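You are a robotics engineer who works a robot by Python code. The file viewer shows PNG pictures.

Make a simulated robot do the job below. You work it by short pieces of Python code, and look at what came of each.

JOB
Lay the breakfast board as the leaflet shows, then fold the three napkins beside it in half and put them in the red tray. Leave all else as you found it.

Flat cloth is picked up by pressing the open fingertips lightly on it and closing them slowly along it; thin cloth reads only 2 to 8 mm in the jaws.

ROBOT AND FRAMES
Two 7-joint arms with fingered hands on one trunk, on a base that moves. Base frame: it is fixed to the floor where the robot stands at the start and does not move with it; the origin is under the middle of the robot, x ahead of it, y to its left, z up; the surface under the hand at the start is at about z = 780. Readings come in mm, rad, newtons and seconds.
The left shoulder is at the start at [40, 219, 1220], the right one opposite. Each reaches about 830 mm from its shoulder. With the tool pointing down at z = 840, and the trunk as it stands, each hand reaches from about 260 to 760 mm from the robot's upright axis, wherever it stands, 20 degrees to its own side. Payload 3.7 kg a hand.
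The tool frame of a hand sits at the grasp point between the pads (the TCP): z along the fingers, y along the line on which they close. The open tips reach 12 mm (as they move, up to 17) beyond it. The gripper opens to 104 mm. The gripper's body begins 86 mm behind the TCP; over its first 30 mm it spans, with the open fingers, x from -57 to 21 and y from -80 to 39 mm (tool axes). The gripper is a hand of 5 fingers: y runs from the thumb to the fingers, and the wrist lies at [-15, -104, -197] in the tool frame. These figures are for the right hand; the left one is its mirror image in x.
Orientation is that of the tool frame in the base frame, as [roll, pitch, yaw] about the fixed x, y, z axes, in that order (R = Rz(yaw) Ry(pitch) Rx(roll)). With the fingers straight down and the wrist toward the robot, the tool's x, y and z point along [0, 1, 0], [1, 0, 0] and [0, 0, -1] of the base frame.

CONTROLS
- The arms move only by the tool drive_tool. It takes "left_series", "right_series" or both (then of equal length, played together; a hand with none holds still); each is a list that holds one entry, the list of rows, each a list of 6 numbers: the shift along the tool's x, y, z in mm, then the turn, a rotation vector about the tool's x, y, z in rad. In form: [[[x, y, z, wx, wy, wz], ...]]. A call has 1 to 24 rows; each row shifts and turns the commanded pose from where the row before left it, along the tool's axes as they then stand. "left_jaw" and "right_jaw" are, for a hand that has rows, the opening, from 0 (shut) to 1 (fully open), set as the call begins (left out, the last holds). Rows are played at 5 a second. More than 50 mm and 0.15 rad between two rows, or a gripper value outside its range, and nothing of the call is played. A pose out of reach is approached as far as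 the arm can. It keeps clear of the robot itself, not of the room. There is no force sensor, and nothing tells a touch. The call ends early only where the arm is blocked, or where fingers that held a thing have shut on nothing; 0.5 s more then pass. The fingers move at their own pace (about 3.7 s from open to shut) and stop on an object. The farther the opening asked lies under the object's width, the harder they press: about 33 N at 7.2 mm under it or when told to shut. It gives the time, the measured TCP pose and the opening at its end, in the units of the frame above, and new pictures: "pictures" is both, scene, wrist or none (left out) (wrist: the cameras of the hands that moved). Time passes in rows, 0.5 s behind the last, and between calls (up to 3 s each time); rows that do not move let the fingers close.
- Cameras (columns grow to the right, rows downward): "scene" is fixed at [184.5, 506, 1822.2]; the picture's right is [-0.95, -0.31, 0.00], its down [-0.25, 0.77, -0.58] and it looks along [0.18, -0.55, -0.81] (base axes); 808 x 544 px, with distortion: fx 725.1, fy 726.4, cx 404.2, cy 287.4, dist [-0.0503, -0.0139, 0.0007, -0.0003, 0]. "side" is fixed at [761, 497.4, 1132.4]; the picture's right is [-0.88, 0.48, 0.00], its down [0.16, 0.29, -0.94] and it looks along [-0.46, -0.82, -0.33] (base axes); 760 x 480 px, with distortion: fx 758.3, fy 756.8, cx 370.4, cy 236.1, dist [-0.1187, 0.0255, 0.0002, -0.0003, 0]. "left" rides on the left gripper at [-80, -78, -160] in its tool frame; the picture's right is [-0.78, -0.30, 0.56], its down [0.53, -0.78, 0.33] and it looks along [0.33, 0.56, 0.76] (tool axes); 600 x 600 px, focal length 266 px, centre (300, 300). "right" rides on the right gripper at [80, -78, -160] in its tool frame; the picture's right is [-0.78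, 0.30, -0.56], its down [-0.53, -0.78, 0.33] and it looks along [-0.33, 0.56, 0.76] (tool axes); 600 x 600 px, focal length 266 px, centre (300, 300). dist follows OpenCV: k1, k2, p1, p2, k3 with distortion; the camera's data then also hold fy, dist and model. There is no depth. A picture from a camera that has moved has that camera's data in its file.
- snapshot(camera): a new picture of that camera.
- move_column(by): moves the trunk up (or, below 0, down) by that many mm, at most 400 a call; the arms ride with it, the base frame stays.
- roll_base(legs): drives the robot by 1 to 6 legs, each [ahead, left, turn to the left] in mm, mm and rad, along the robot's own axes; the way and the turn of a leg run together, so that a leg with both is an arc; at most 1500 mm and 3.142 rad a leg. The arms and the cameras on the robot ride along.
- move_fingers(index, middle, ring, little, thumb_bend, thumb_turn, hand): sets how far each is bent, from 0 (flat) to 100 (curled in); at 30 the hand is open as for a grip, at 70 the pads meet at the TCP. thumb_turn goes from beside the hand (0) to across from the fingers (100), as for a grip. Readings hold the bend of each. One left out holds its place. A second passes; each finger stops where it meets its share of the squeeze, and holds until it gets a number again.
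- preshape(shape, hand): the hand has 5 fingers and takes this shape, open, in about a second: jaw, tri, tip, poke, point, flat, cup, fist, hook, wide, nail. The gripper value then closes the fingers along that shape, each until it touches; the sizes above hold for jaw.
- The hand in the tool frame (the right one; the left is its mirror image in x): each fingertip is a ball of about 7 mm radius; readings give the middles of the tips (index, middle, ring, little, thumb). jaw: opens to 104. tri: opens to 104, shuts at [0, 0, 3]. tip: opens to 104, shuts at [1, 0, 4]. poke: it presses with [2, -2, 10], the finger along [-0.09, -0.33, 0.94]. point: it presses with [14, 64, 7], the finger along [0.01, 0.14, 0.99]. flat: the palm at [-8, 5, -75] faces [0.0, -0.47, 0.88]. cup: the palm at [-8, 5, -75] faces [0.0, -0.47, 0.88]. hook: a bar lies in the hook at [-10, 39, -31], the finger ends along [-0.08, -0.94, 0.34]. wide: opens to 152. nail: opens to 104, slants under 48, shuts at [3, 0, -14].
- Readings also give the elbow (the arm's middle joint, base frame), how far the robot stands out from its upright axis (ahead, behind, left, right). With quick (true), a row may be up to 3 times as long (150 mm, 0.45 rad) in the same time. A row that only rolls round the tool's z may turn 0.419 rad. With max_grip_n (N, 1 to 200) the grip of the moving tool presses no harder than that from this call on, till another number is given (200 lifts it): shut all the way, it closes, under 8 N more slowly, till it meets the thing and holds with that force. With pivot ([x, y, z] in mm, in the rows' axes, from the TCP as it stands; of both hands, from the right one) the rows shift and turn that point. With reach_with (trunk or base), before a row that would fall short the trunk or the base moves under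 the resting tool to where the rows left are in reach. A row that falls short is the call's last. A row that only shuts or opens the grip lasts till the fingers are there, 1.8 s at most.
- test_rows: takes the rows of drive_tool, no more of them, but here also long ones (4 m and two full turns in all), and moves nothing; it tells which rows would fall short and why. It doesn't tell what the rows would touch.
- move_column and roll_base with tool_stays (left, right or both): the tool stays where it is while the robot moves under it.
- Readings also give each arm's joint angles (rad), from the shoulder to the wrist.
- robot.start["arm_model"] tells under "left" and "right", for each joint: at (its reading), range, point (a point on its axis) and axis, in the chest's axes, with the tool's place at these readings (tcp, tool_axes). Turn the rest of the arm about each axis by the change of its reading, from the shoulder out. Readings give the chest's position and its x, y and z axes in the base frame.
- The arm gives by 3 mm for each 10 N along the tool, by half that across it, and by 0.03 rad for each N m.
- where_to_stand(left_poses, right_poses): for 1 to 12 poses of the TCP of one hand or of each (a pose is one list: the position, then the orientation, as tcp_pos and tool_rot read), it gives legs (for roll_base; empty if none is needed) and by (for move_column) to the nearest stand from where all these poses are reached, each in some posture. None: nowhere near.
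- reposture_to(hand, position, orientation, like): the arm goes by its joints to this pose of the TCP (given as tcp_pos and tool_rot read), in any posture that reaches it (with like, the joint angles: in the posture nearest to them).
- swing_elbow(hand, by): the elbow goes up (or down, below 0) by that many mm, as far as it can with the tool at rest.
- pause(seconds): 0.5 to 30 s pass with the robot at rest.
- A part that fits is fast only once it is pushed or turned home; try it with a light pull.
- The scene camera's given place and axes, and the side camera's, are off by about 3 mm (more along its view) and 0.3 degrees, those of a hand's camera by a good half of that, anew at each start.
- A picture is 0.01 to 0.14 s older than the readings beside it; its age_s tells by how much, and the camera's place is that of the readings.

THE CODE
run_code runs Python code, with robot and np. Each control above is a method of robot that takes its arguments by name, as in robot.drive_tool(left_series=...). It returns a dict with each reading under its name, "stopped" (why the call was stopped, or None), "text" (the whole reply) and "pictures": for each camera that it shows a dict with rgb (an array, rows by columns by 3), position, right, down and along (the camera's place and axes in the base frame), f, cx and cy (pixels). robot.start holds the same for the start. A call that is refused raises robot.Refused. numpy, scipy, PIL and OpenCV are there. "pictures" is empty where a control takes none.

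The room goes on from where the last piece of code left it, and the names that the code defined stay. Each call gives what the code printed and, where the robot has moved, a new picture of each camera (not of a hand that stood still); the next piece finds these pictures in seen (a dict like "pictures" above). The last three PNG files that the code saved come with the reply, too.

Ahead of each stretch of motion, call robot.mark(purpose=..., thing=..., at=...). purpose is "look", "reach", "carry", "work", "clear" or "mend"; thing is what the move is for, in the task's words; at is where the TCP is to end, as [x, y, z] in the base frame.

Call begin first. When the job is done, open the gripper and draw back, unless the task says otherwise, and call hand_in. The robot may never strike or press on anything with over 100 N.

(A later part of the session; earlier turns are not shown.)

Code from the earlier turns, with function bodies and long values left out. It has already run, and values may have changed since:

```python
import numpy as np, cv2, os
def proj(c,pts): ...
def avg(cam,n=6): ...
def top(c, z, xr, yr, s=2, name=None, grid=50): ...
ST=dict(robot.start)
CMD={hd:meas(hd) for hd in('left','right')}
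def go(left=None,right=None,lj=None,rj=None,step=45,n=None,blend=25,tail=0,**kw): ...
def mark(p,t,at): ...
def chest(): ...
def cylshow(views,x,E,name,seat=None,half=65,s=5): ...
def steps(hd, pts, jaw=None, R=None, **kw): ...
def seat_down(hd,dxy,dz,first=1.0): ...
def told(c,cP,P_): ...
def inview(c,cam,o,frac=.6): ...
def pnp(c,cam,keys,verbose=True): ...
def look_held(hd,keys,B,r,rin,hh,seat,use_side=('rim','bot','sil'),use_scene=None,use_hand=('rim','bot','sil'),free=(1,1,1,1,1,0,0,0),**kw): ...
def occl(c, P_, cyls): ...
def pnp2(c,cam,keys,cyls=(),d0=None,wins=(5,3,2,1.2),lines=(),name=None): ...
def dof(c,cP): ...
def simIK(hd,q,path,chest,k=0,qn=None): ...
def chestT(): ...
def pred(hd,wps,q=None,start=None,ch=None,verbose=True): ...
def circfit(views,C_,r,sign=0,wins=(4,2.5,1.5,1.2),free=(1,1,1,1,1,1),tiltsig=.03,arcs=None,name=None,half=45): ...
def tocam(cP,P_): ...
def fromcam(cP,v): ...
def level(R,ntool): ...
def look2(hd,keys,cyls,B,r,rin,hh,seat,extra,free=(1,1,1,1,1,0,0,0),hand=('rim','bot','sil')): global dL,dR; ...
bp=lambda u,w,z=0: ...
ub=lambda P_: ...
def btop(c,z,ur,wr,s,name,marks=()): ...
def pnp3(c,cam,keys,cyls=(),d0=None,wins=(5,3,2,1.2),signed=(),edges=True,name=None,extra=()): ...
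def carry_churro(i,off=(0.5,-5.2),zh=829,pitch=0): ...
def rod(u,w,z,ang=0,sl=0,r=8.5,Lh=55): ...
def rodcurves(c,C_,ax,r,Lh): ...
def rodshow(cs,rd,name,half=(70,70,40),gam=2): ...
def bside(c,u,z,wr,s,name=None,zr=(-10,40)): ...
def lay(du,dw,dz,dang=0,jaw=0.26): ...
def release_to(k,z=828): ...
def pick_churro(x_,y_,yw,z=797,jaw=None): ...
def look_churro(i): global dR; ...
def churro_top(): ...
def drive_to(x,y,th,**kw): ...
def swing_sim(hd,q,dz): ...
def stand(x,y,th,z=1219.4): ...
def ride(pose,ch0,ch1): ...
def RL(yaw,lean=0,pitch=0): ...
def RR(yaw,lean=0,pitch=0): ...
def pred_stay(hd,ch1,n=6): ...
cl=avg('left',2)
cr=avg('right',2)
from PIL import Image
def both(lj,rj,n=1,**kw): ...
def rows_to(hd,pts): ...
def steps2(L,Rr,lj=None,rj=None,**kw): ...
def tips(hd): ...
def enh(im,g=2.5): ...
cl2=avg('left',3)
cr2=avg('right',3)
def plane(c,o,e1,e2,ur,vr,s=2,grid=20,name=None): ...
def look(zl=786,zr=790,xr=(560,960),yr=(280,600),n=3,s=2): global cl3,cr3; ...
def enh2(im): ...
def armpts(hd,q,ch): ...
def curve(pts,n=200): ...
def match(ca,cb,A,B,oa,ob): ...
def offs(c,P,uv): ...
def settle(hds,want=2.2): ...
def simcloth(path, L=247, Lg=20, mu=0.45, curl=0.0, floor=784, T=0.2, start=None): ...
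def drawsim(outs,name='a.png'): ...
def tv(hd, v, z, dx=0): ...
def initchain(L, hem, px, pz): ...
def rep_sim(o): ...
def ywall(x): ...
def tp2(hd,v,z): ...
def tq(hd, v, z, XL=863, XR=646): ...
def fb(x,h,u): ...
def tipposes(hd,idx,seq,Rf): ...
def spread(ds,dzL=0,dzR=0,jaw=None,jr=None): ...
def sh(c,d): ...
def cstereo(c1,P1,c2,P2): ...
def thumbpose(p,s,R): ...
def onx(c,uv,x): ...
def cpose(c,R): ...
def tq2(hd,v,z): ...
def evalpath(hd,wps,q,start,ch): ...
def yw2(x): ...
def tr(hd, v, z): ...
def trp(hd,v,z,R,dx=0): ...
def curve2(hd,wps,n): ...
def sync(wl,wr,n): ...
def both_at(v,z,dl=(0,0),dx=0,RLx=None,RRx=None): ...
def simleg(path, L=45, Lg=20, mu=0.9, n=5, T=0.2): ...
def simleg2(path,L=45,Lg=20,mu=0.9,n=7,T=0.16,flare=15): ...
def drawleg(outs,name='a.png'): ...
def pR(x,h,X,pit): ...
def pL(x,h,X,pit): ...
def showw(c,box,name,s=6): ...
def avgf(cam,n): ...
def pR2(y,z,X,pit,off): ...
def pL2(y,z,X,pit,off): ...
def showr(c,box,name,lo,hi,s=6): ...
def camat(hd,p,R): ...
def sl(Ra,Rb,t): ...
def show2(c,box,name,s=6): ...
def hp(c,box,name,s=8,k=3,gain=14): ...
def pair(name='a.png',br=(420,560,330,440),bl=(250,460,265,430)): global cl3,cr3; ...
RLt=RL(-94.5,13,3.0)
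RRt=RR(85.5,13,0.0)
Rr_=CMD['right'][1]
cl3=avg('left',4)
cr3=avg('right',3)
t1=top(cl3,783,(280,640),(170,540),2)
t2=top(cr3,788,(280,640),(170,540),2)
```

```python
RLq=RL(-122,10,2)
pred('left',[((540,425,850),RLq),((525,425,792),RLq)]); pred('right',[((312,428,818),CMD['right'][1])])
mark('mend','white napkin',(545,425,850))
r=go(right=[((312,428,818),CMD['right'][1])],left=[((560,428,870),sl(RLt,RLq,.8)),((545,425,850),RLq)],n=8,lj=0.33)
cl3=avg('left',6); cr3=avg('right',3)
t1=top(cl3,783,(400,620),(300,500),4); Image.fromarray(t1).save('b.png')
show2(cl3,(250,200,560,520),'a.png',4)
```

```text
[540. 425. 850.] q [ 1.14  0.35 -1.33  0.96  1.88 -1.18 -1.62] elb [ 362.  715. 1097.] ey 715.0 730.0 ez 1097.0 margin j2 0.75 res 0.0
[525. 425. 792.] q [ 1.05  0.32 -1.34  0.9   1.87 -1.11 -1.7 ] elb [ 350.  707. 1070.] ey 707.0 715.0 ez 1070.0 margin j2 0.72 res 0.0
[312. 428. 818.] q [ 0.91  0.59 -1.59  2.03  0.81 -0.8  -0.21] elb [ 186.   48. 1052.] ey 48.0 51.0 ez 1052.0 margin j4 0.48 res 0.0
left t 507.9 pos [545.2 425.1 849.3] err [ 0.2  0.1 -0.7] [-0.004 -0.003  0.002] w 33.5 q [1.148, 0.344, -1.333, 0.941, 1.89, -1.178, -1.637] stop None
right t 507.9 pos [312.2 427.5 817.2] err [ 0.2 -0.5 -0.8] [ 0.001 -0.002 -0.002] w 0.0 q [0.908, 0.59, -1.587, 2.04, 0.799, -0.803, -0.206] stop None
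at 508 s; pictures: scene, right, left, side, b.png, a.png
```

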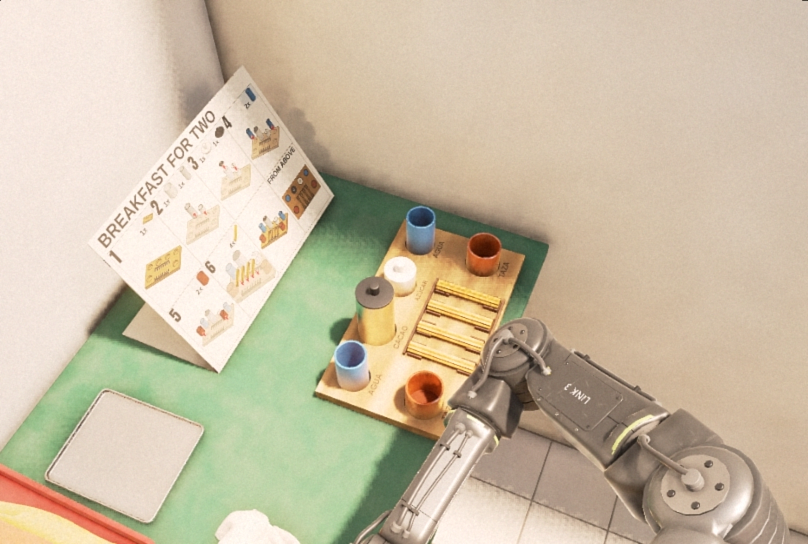

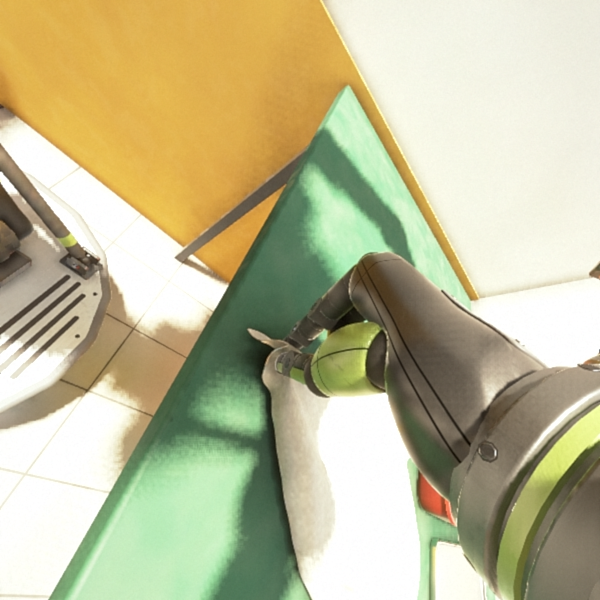

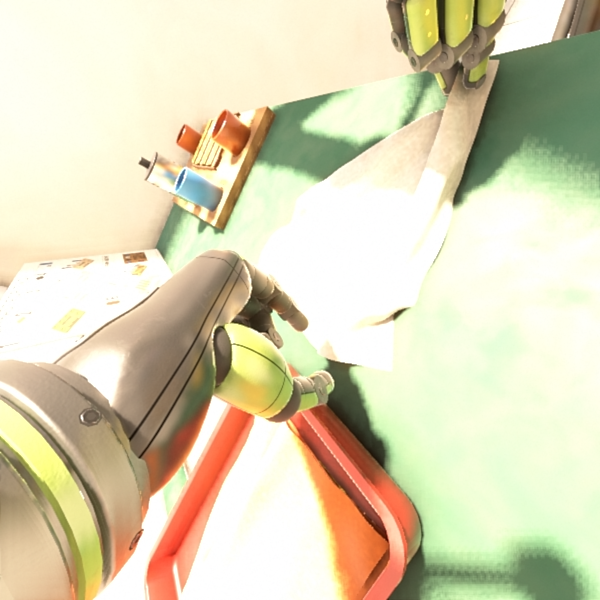

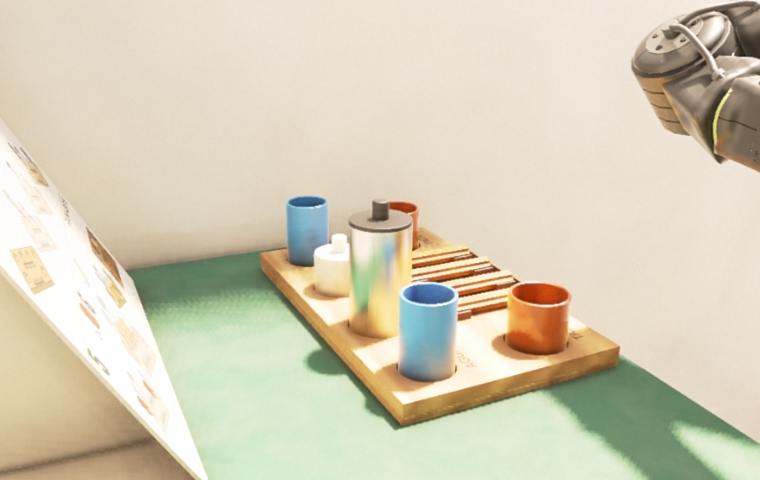

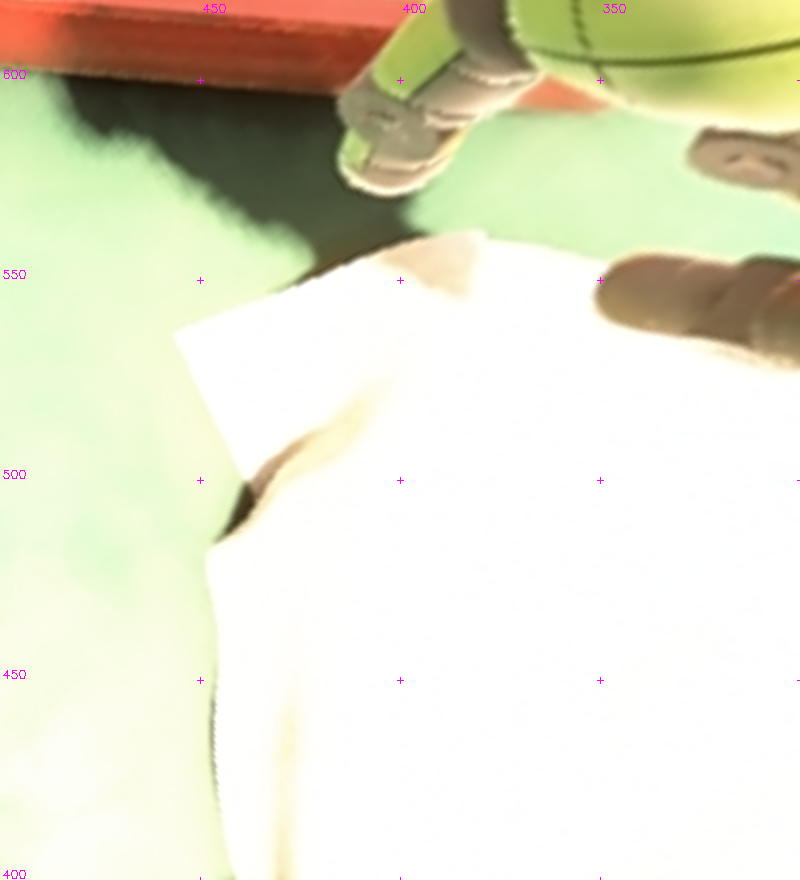

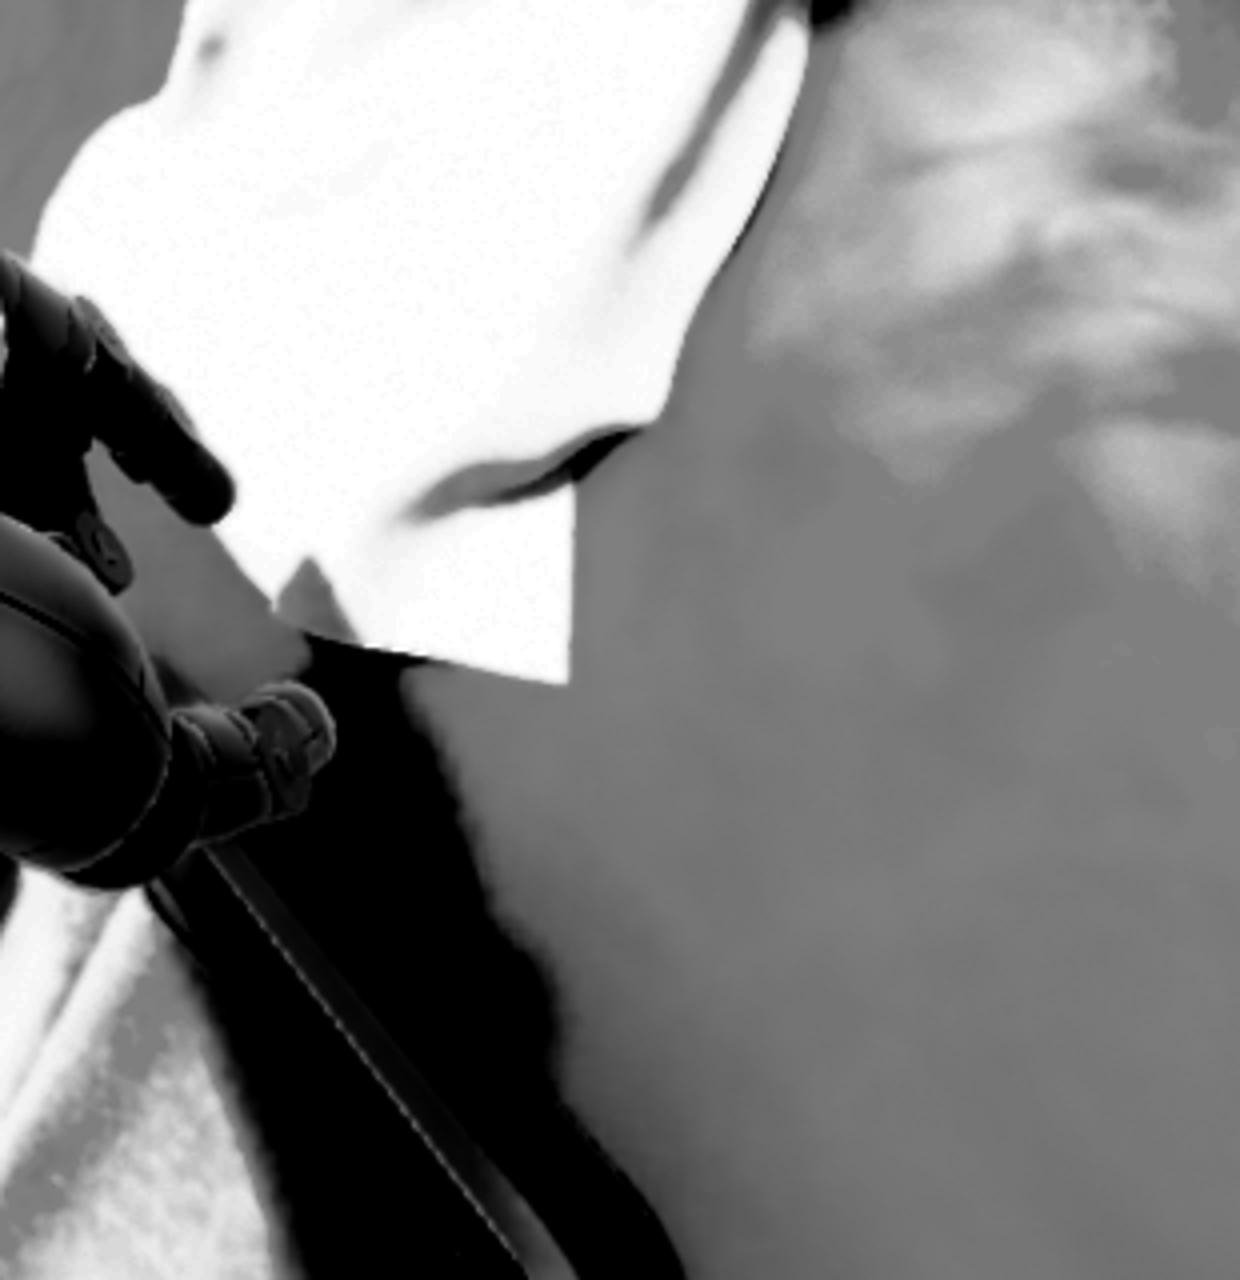

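```python
mark('mend','white napkin',(521,414,793))
RLq=RL(-124,10,2)
r=steps2([((541,423,843),RLq),((532,419,829),RLq),((524,415.5,814),RLq),((521,414,802),RLq),((521,414,796),RLq),((521,414,793),RLq)],None,lj=0.38); tips('left')
cl3=avg('left',3); Image.fromarray(cl3['rgb'][230:470,220:460]).resize((960,960),Image.BICUBIC).save('a.png')
```

```text
left t 509.6 pos [521.3 413.4 793.2] err [ 0.3 -0.6  0.2] [-0.003 -0.     0.002] w 39.1 q [1.063, 0.291, -1.368, 0.883, 1.887, -1.11, -1.723] stop None
left tool [[-0.1, 27.1, 3.6], [-0.2, -28.1, 3.1]] base [[506.6, 390.5, 790.6], [537.2, 436.4, 789.1]]
at 510 s; pictures: scene, left, side, a.png
```

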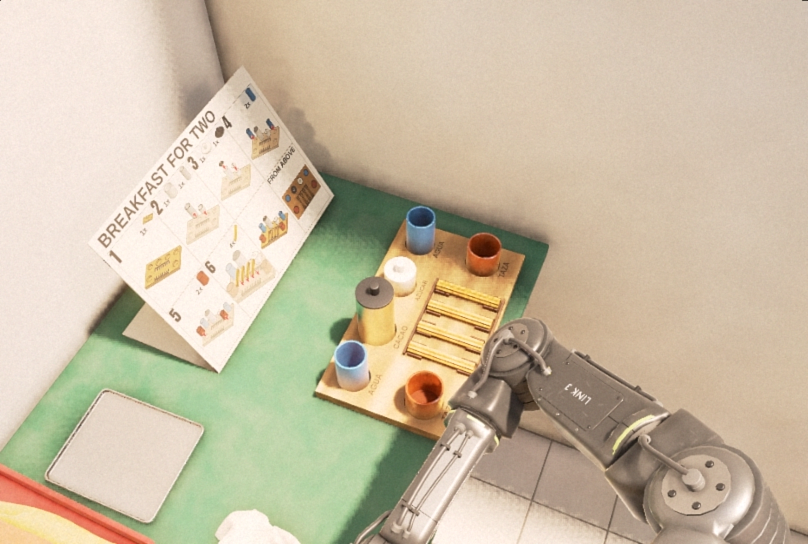

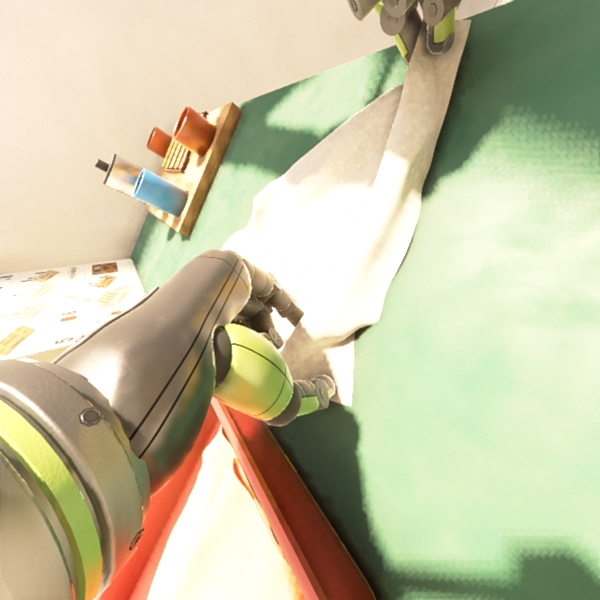

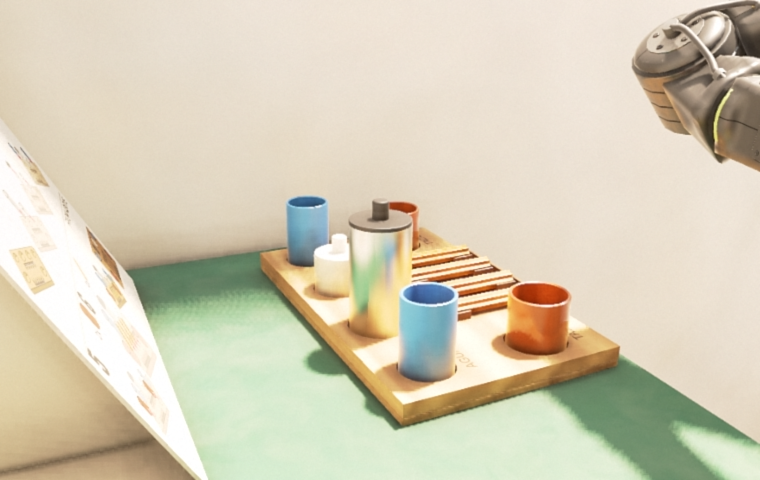

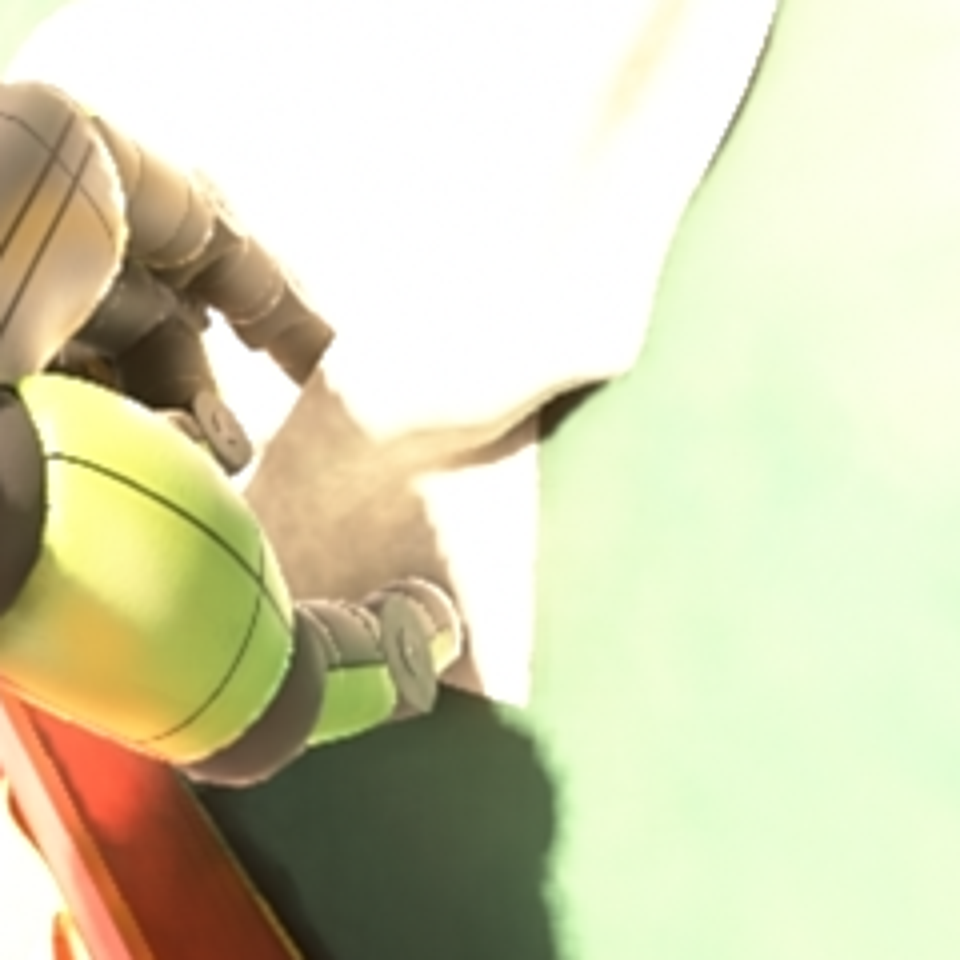

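```python
r=steps2([tuple(CMD['left'][0])]*6,None,lj=0.0,max_grip_n=6); tips('left')
r=steps2([(520.5,414,797),(519.5,414,806),(518,414,816)],None); tips('left')
cl3=avg('left',2); Image.fromarray(cl3['rgb'][230:470,220:460]).resize((960,960),Image.BICUBIC).save('a.png')
```

```text
left t 513.4 pos [521.8 413.6 793.5] err [ 0.8 -0.4  0.5] [-0.002 -0.003  0.002] w 0.0 q [1.065, 0.291, -1.368, 0.883, 1.887, -1.11, -1.723] stop None
left tool [[-4.3, 5.3, 4.8], [-0.1, -8.5, 3.8]] base [[515.9, 410.9, 788.2], [526.9, 420.2, 789.4]]
left t 514.6 pos [518.1 413.8 815.4] err [ 0.1 -0.2 -0.6] [-0.003 -0.     0.002] w 0.0 q [1.086, 0.335, -1.365, 0.984, 1.871, -1.119, -1.648] stop None
left tool [[-2.3, 3.6, 4.3], [0.7, -10.3, 4.4]] base [[514.7, 411.5, 810.9], [525.0, 421.4, 810.8]]
at 515 s; pictures: scene, left, side, a.png
```

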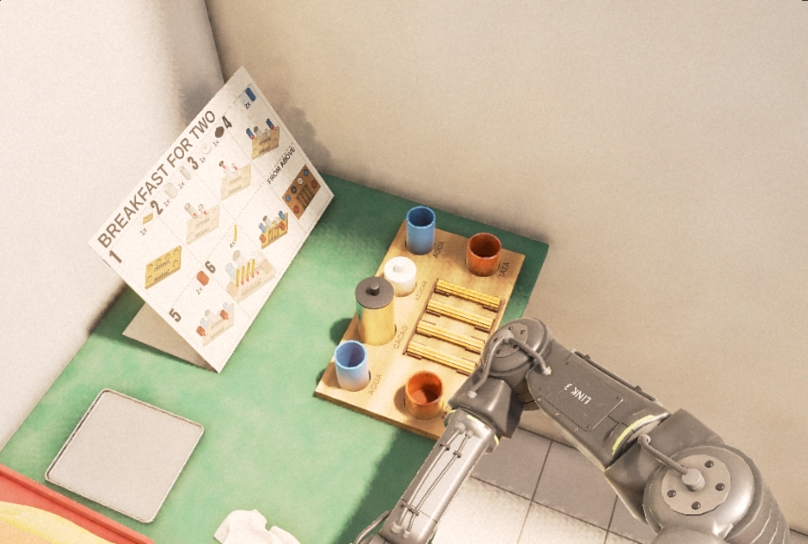

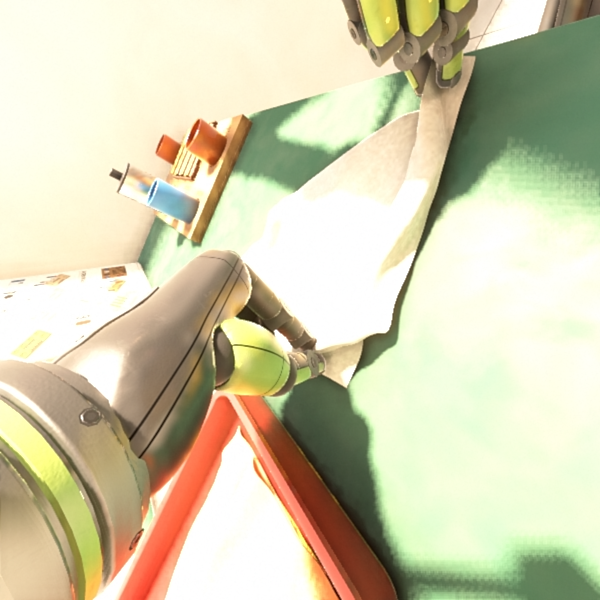

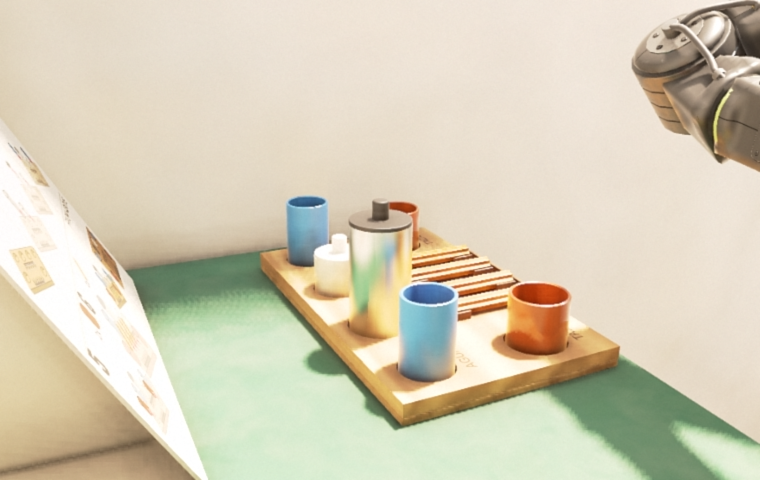

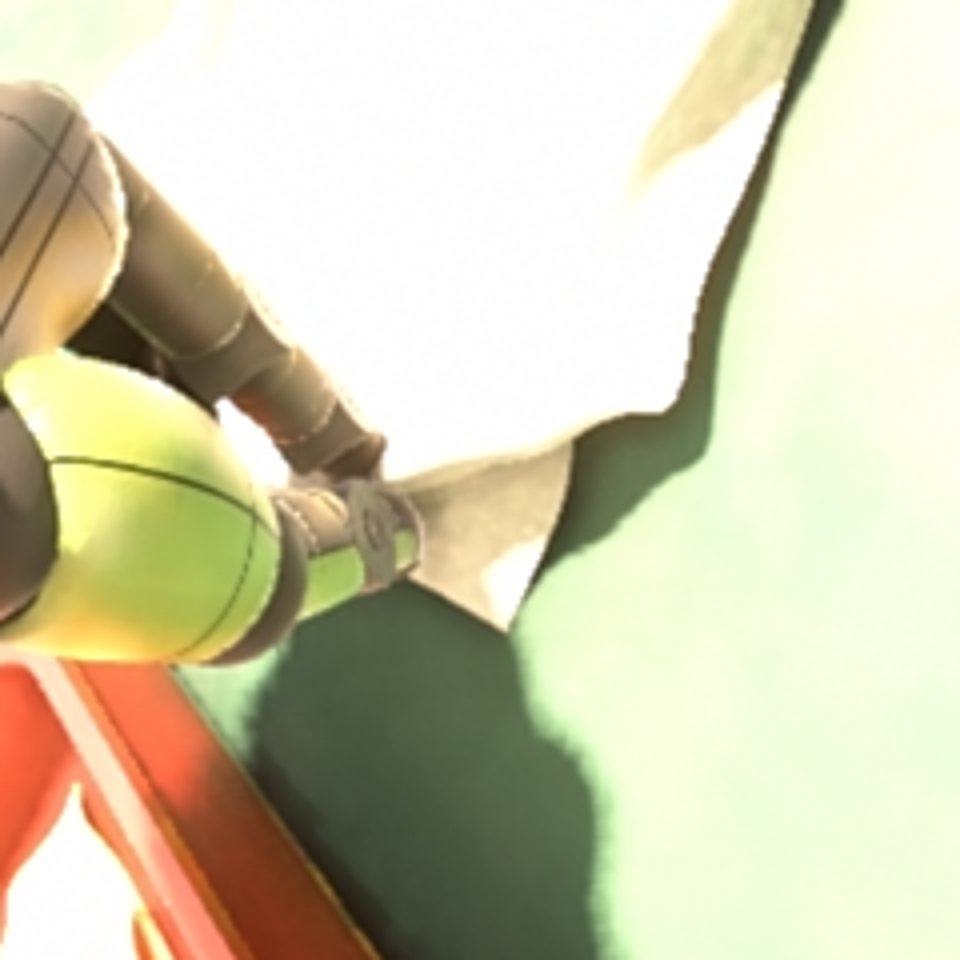

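```python
RLh=RL(-100,12,-4); RRh=RR(85.5,13,4)
wl=[((528,370,900),RL(-112,11,0)),((545,250,1040),RLh)]
wr=[((322,384,905),RR(85.5,13,2)),((342,264,1045),RRh)]
pred('left',wl); pred('right',wr)
mark('mend','white napkin',(545,250,1040))
L_,R_=sync(wl,wr,13)
print([round(float(np.linalg.norm(a[0]-(b[0]-[5,14,5.5])))) for a,b in zip(L_,R_)])
```

```text
[528. 370. 900.] q [ 1.24  0.34 -1.41  1.18  1.76 -1.02 -1.18] elb [ 372.  710. 1124.] ey 710.0 714.0 ez 1081.0 margin j2 0.73 res 0.0
[ 545.  250. 1040.] q [ 1.55 -0.03 -1.42  0.88  1.69 -1.11 -0.79] elb [ 378.  590. 1216.] ey 590.0 710.0 ez 1124.0 margin j2 0.37 res 0.0
[322. 384. 905.] q [ 1.1   0.76 -1.51  2.2   1.1  -0.84 -0.29] elb [ 177.    3. 1110.] ey 3.0 48.0 ez 1051.0 margin j4 0.31 res 0.0
[ 342.  264. 1045.] q [ 1.36  1.13 -1.27  2.18  1.84 -1.01 -0.76] elb [  99.  -59. 1194.] ey -59.0 3.0 ez 1110.0 margin j4 0.27 res 0.0
[211, 211, 211, 211, 211, 211, 210, 210, 210, 209, 209, 208, 208]
at 515 s; pictures: none, as the robot has not moved
```

```python
L_=[(tuple(a[0]),a[1]) for a in L_]; R_=[(tuple(a[0]),a[1]) for a in R_]
r=steps2(L_,R_); print(ST['left_elbow'],ST['right_elbow'])
```

```text
left t 518.3 pos [ 546.2  250.5 1039.1] err [ 1.2  0.5 -0.9] [ 0.001 -0.003 -0.003] w 0.0 q [1.555, -0.019, -1.426, 0.899, 1.698, -1.108, -0.792] stop None
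right t 518.3 pos [ 341.6  264.1 1044.4] err [-0.4  0.1 -0.6] [-0.005 -0.004  0.004] w 0.0 q [1.36, 1.122, -1.264, 2.189, 1.826, -1.021, -0.742] stop None
[377.0, 594.0, 1216.0] [100.0, -58.0, 1191.9]
at 518 s; pictures: scene, right, left, side
```

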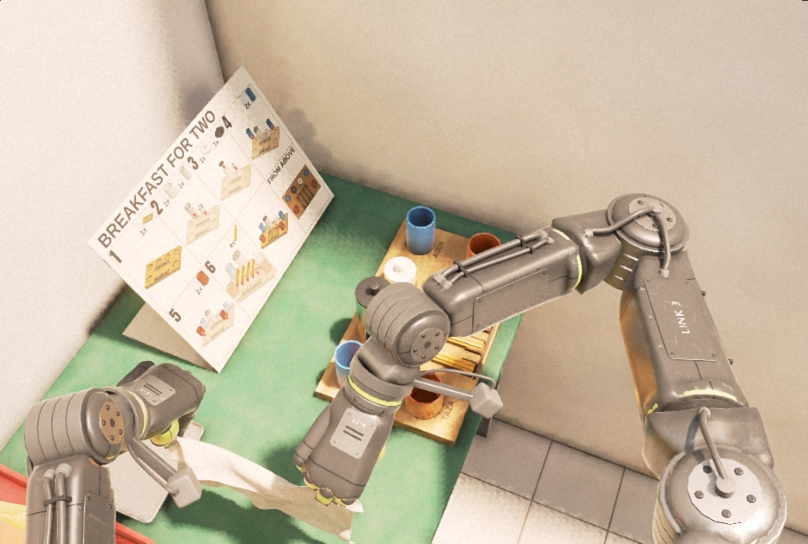

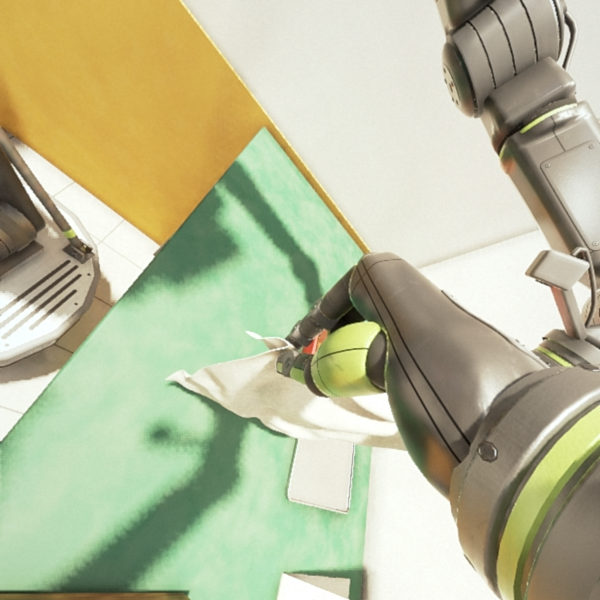

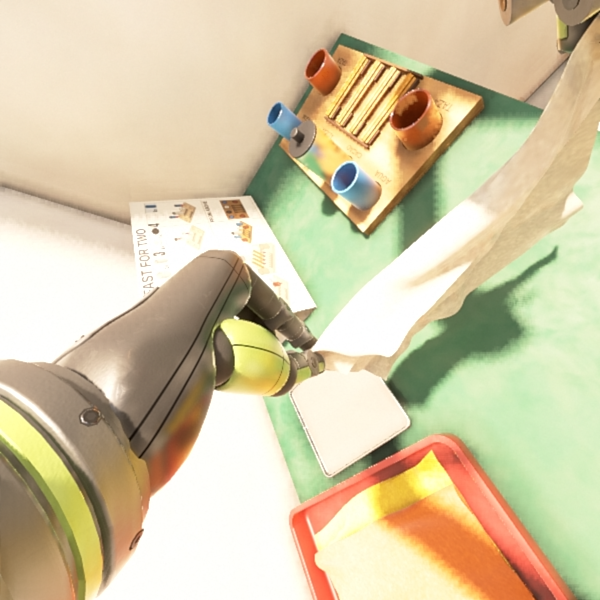

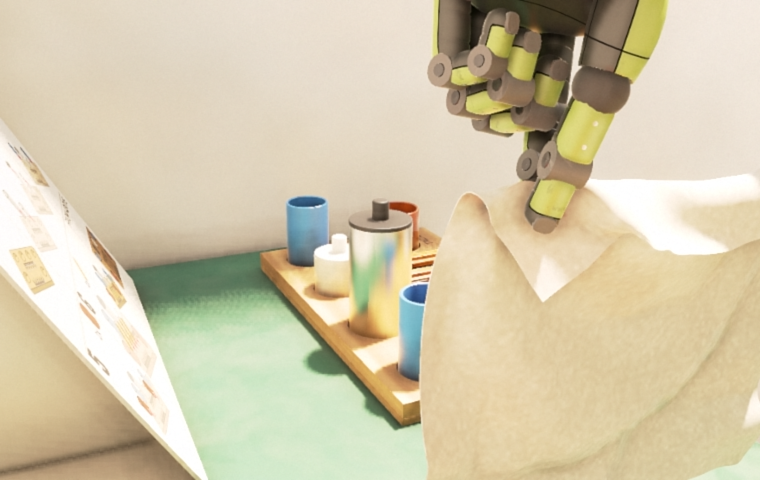

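```python
cl3=avg('left',3); cr3=avg('right',3); cs_=avg('scene',3); sd_=avg('side',3)
A=Image.fromarray(cr3['rgb'][300:500,140:420]).resize((1120,800),Image.BICUBIC); A.save('a.png')
Image.fromarray(cl3['rgb'][100:420,300:600]).resize((1050,1120),Image.BICUBIC).save('b.png')
Image.fromarray(sd_['rgb'][150:480,400:760]).resize((1080,990),Image.BICUBIC).save('c.png')
print(proj(sd_,np.array([[310,255,805],[575,255,805],[310,255,781],[440,255,805]])).round())
```

```text
[[761. 468.]
 [455. 622.]
 [755. 495.]
 [634. 535.]]
at 520 s; pictures: a.png, b.png, c.png
```

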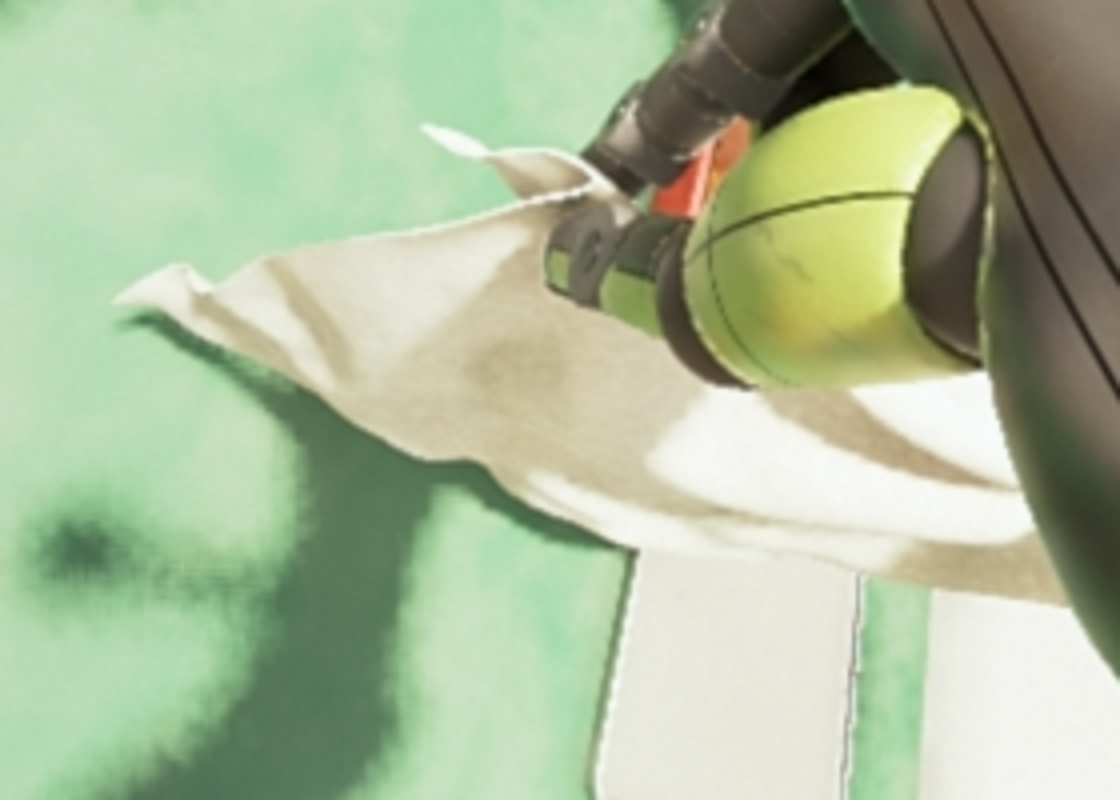

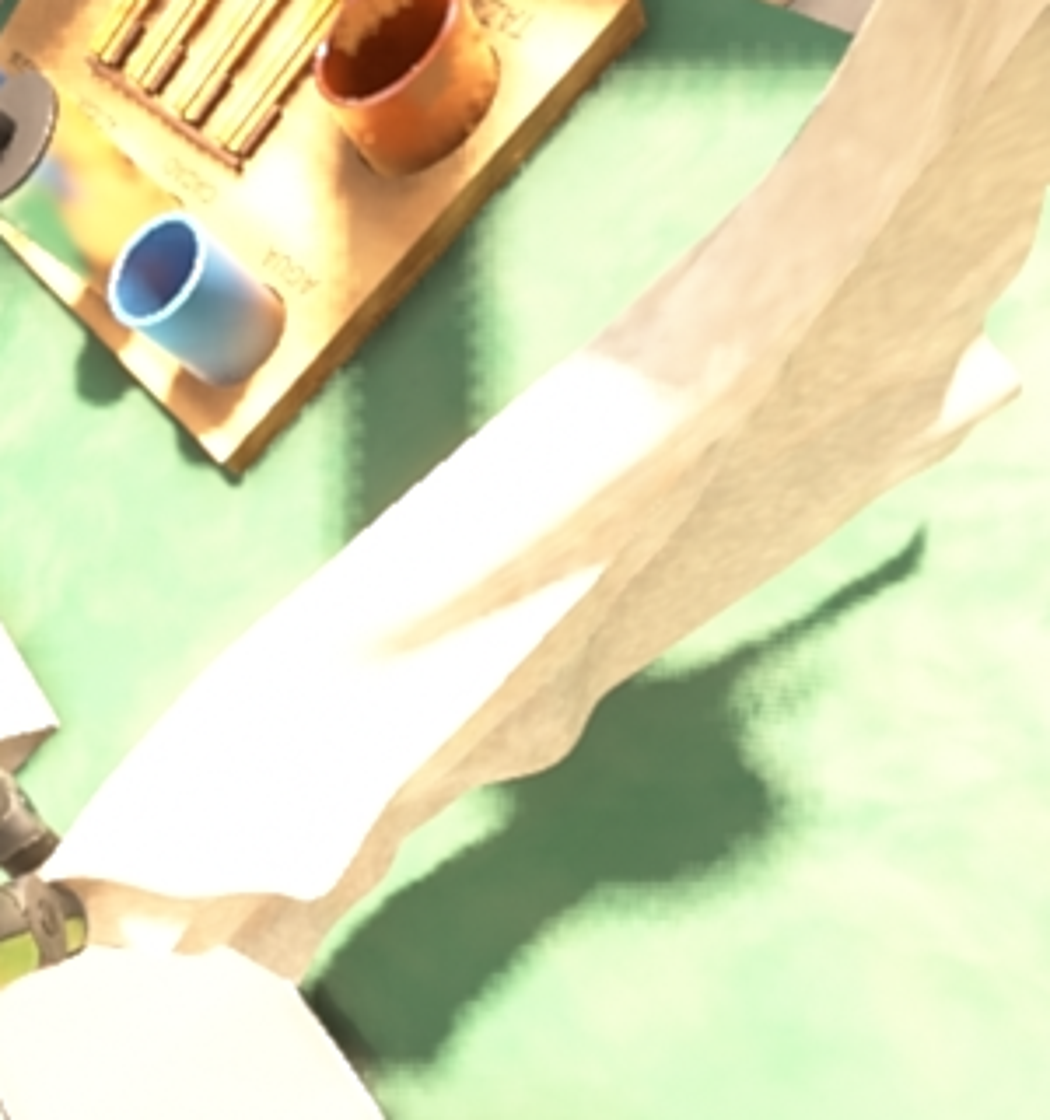

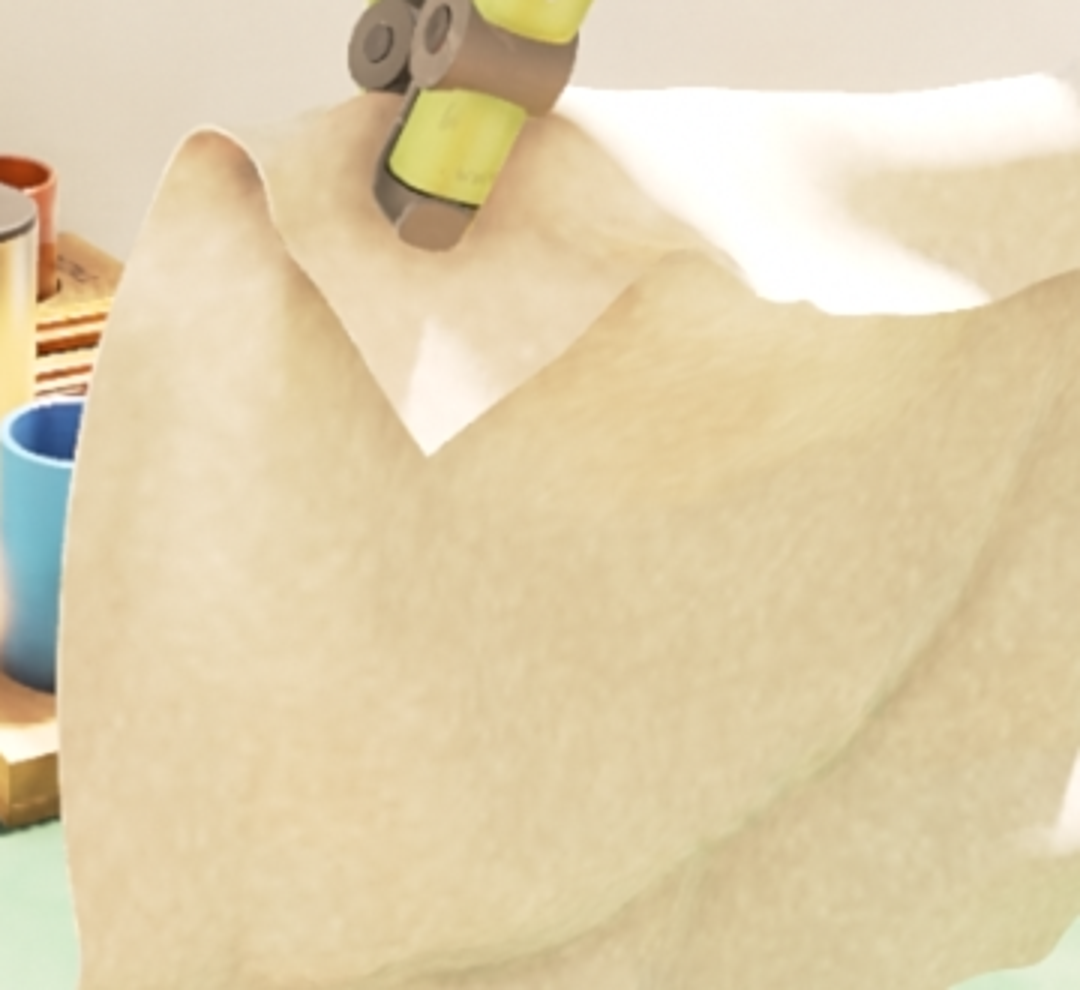

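```python
RLt=RL(-97,12,0); RRt=RR(85.5,13,0)
wl=[((546,268,1010),RLh),((546,400,880),RL(-98,12,-2)),((546,490,812),RLt),((546,512,800),RLt)]
wr=[((337,282,1015),RRh),((336,414,885),RR(85.5,13,2)),((336,504,817),RRt),((336,526,805),RRt)]
pred('left',wl); pred('right',wr)
mark('mend','white napkin',(546,512,800))
L_,R_=sync(wl,wr,18)
L_=[(tuple(a[0]),a[1]) for a in L_]; R_=[(tuple(a[0]),a[1]) for a in R_]
r=steps2(L_,R_); print(ST['left_elbow'],ST['right_elbow'])
cl3=avg('left',3); cr3=avg('right',3)
t1=top(cl3,783,(270,620),(220,580),2); t2=top(cr3,788,(270,620),(220,580),2)
Image.fromarray(np.hstack([t1,t2])).save('b.png')
```

```text
[ 546.  268. 1010.] q [ 1.5   0.04 -1.45  0.97  1.68 -1.06 -0.79] elb [ 383.  612. 1198.] ey 590.0 612.0 ez 1198.0 margin j2 0.37 res 0.0
[546. 400. 880.] q [ 1.25  0.43 -1.49  1.29  1.62 -0.85 -0.89] elb [ 368.  738. 1126.] ey 612.0 738.0 ez 1126.0 margin j2 0.44 res 0.0
[546. 490. 812.] q [ 1.08  0.62 -1.44  1.28  1.73 -0.77 -1.17] elb [ 335.  796. 1092.] ey 738.0 796.0 ez 1092.0 margin j2 0.83 res 0.0
[546. 512. 800.] q [ 1.04  0.65 -1.43  1.27  1.76 -0.77 -1.25] elb [ 327.  807. 1088.] ey 796.0 807.0 ez 1088.0 margin j2 1.02 res 0.0
[ 337.  282. 1015.] q [ 1.3   1.09 -1.31  2.21  1.72 -0.95 -0.7 ] elb [ 108.  -56. 1179.] ey -60.0 -56.0 ez 1179.0 margin j4 0.30 res 0.0
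[336. 414. 885.] q [ 1.07  0.64 -1.53  2.1   1.03 -0.84 -0.25] elb [ 199.   29. 1091.] ey -56.0 29.0 ez 1091.0 margin j4 0.29 res 0.0
[336. 504. 817.] q [ 0.94  0.32 -1.59  1.85  0.78 -0.87 -0.13] elb [ 228.  118. 1036.] ey 29.0 118.0 ez 1036.0 margin j4 0.41 res 0.0
[336. 526. 805.] q [ 0.91  0.25 -1.6   1.78  0.75 -0.86 -0.12] elb [ 231.  140. 1027.] ey 118.0 140.0 ez 1027.0 margin j2 0.65 res 0.0
left t 524.8 pos [546.3 511.8 799.4] err [ 0.3 -0.2 -0.6] [-0.001  0.004  0.004] w 0.0 q [1.045, 0.649, -1.436, 1.272, 1.759, -0.766, -1.239] stop None
right t 524.8 pos [337.3 525.8 803.9] err [ 1.3 -0.2 -1.1] [-0.002 -0.002 -0.001] w 0.0 q [0.909, 0.257, -1.602, 1.785, 0.742, -0.859, -0.117] stop None
[325.8, 808.0, 1089.9] [228.1, 140.1, 1028.0]
at 525 s; pictures: scene, right, left, side, b.png
```

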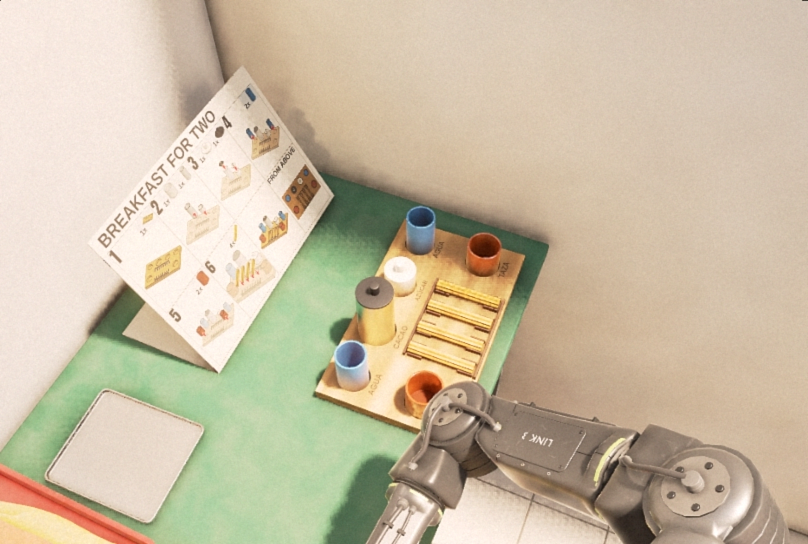

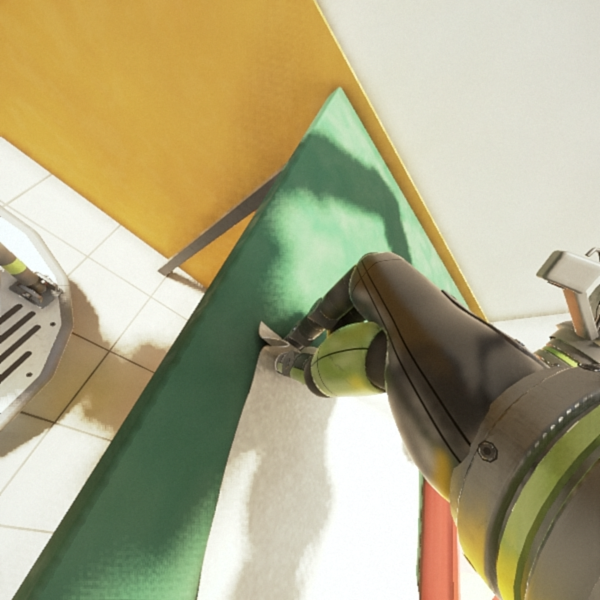

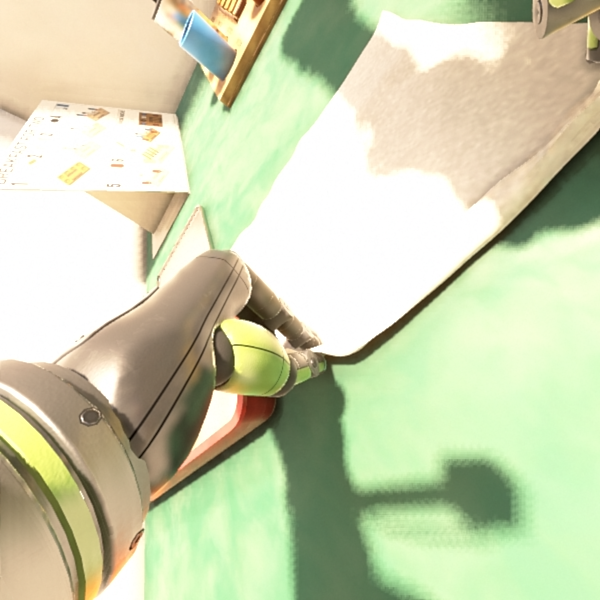

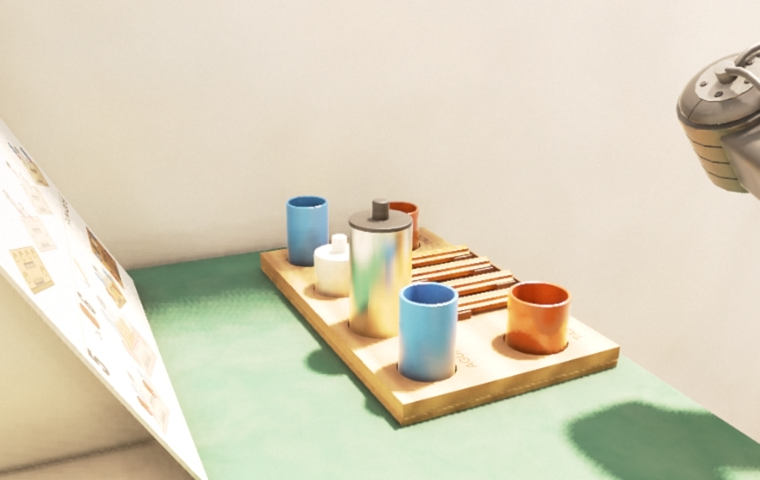

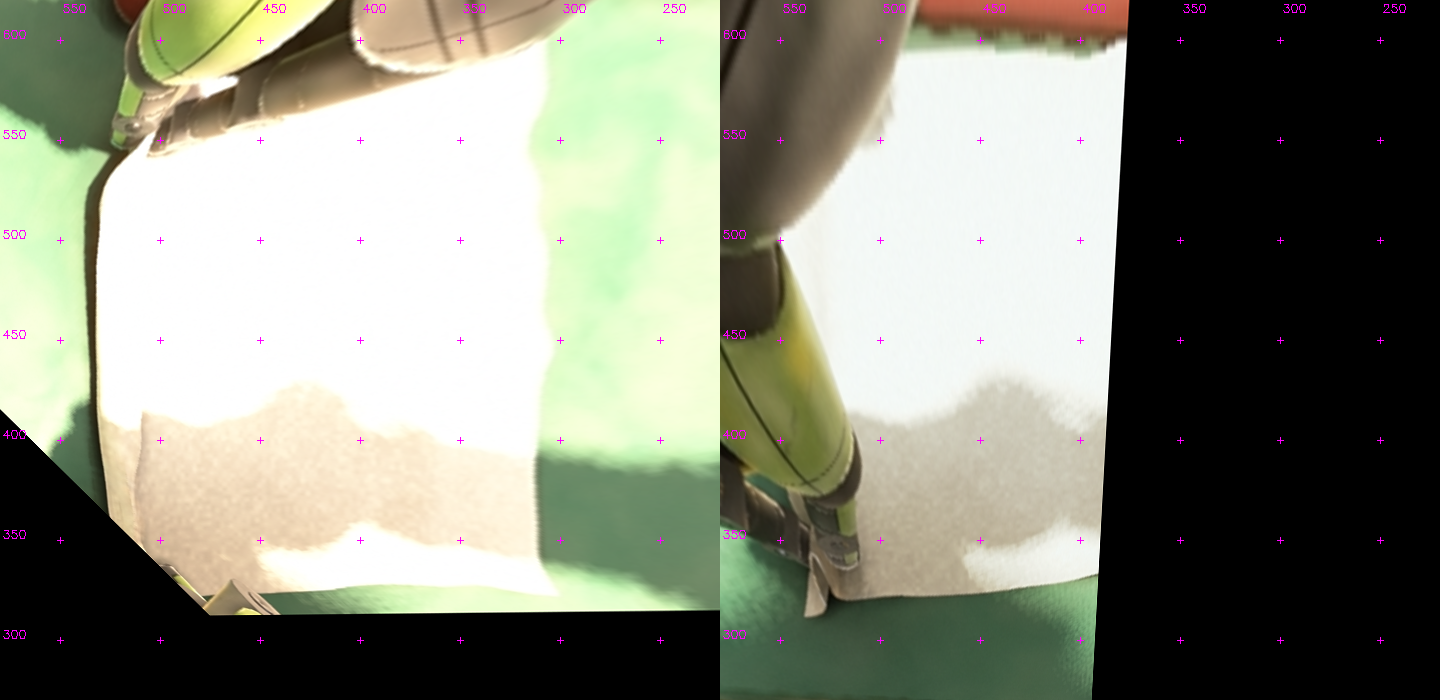

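```python
ts=[top(c,z,(230,620),(230,640),1.6) for c,z in ((cl,782),(cl2,782),(cr,787),(cr2,787))]
Image.fromarray(np.vstack([np.hstack(ts[:2]),np.hstack(ts[2:])])).save('a.png')
for c,sx in ((cl,-1),(cl2,-1),(cr,1),(cr2,1)):
    Rm=np.c_[c['right'],c['down'],c['along']]@np.linalg.inv(np.c_[[-0.78,0.30*sx,-0.56*sx],[-0.53*sx,-0.78,0.33],[-0.33*sx,0.56,0.76]])
    print((c['position']-Rm@np.array([80*sx,-78,-160.])).round(1),Rm[:,1].round(3),Rm[:,2].round(2))
```

```text
[328.1 440.9 830.1] [-0.105 -0.989 -0.002] [ 0.18 -0.02 -0.98]
[329.6 449.6 792.7] [-0.141 -0.984  0.017] [ 0.18 -0.04 -0.98]
[545.3 418.  839.7] [ 0.1    0.989 -0.003] [ 0.5  -0.05 -0.87]
[549.5 423.4 797. ] [0.117 0.987 0.007] [ 0.1 -0.  -1. ]
at 525 s; pictures: a.png
```

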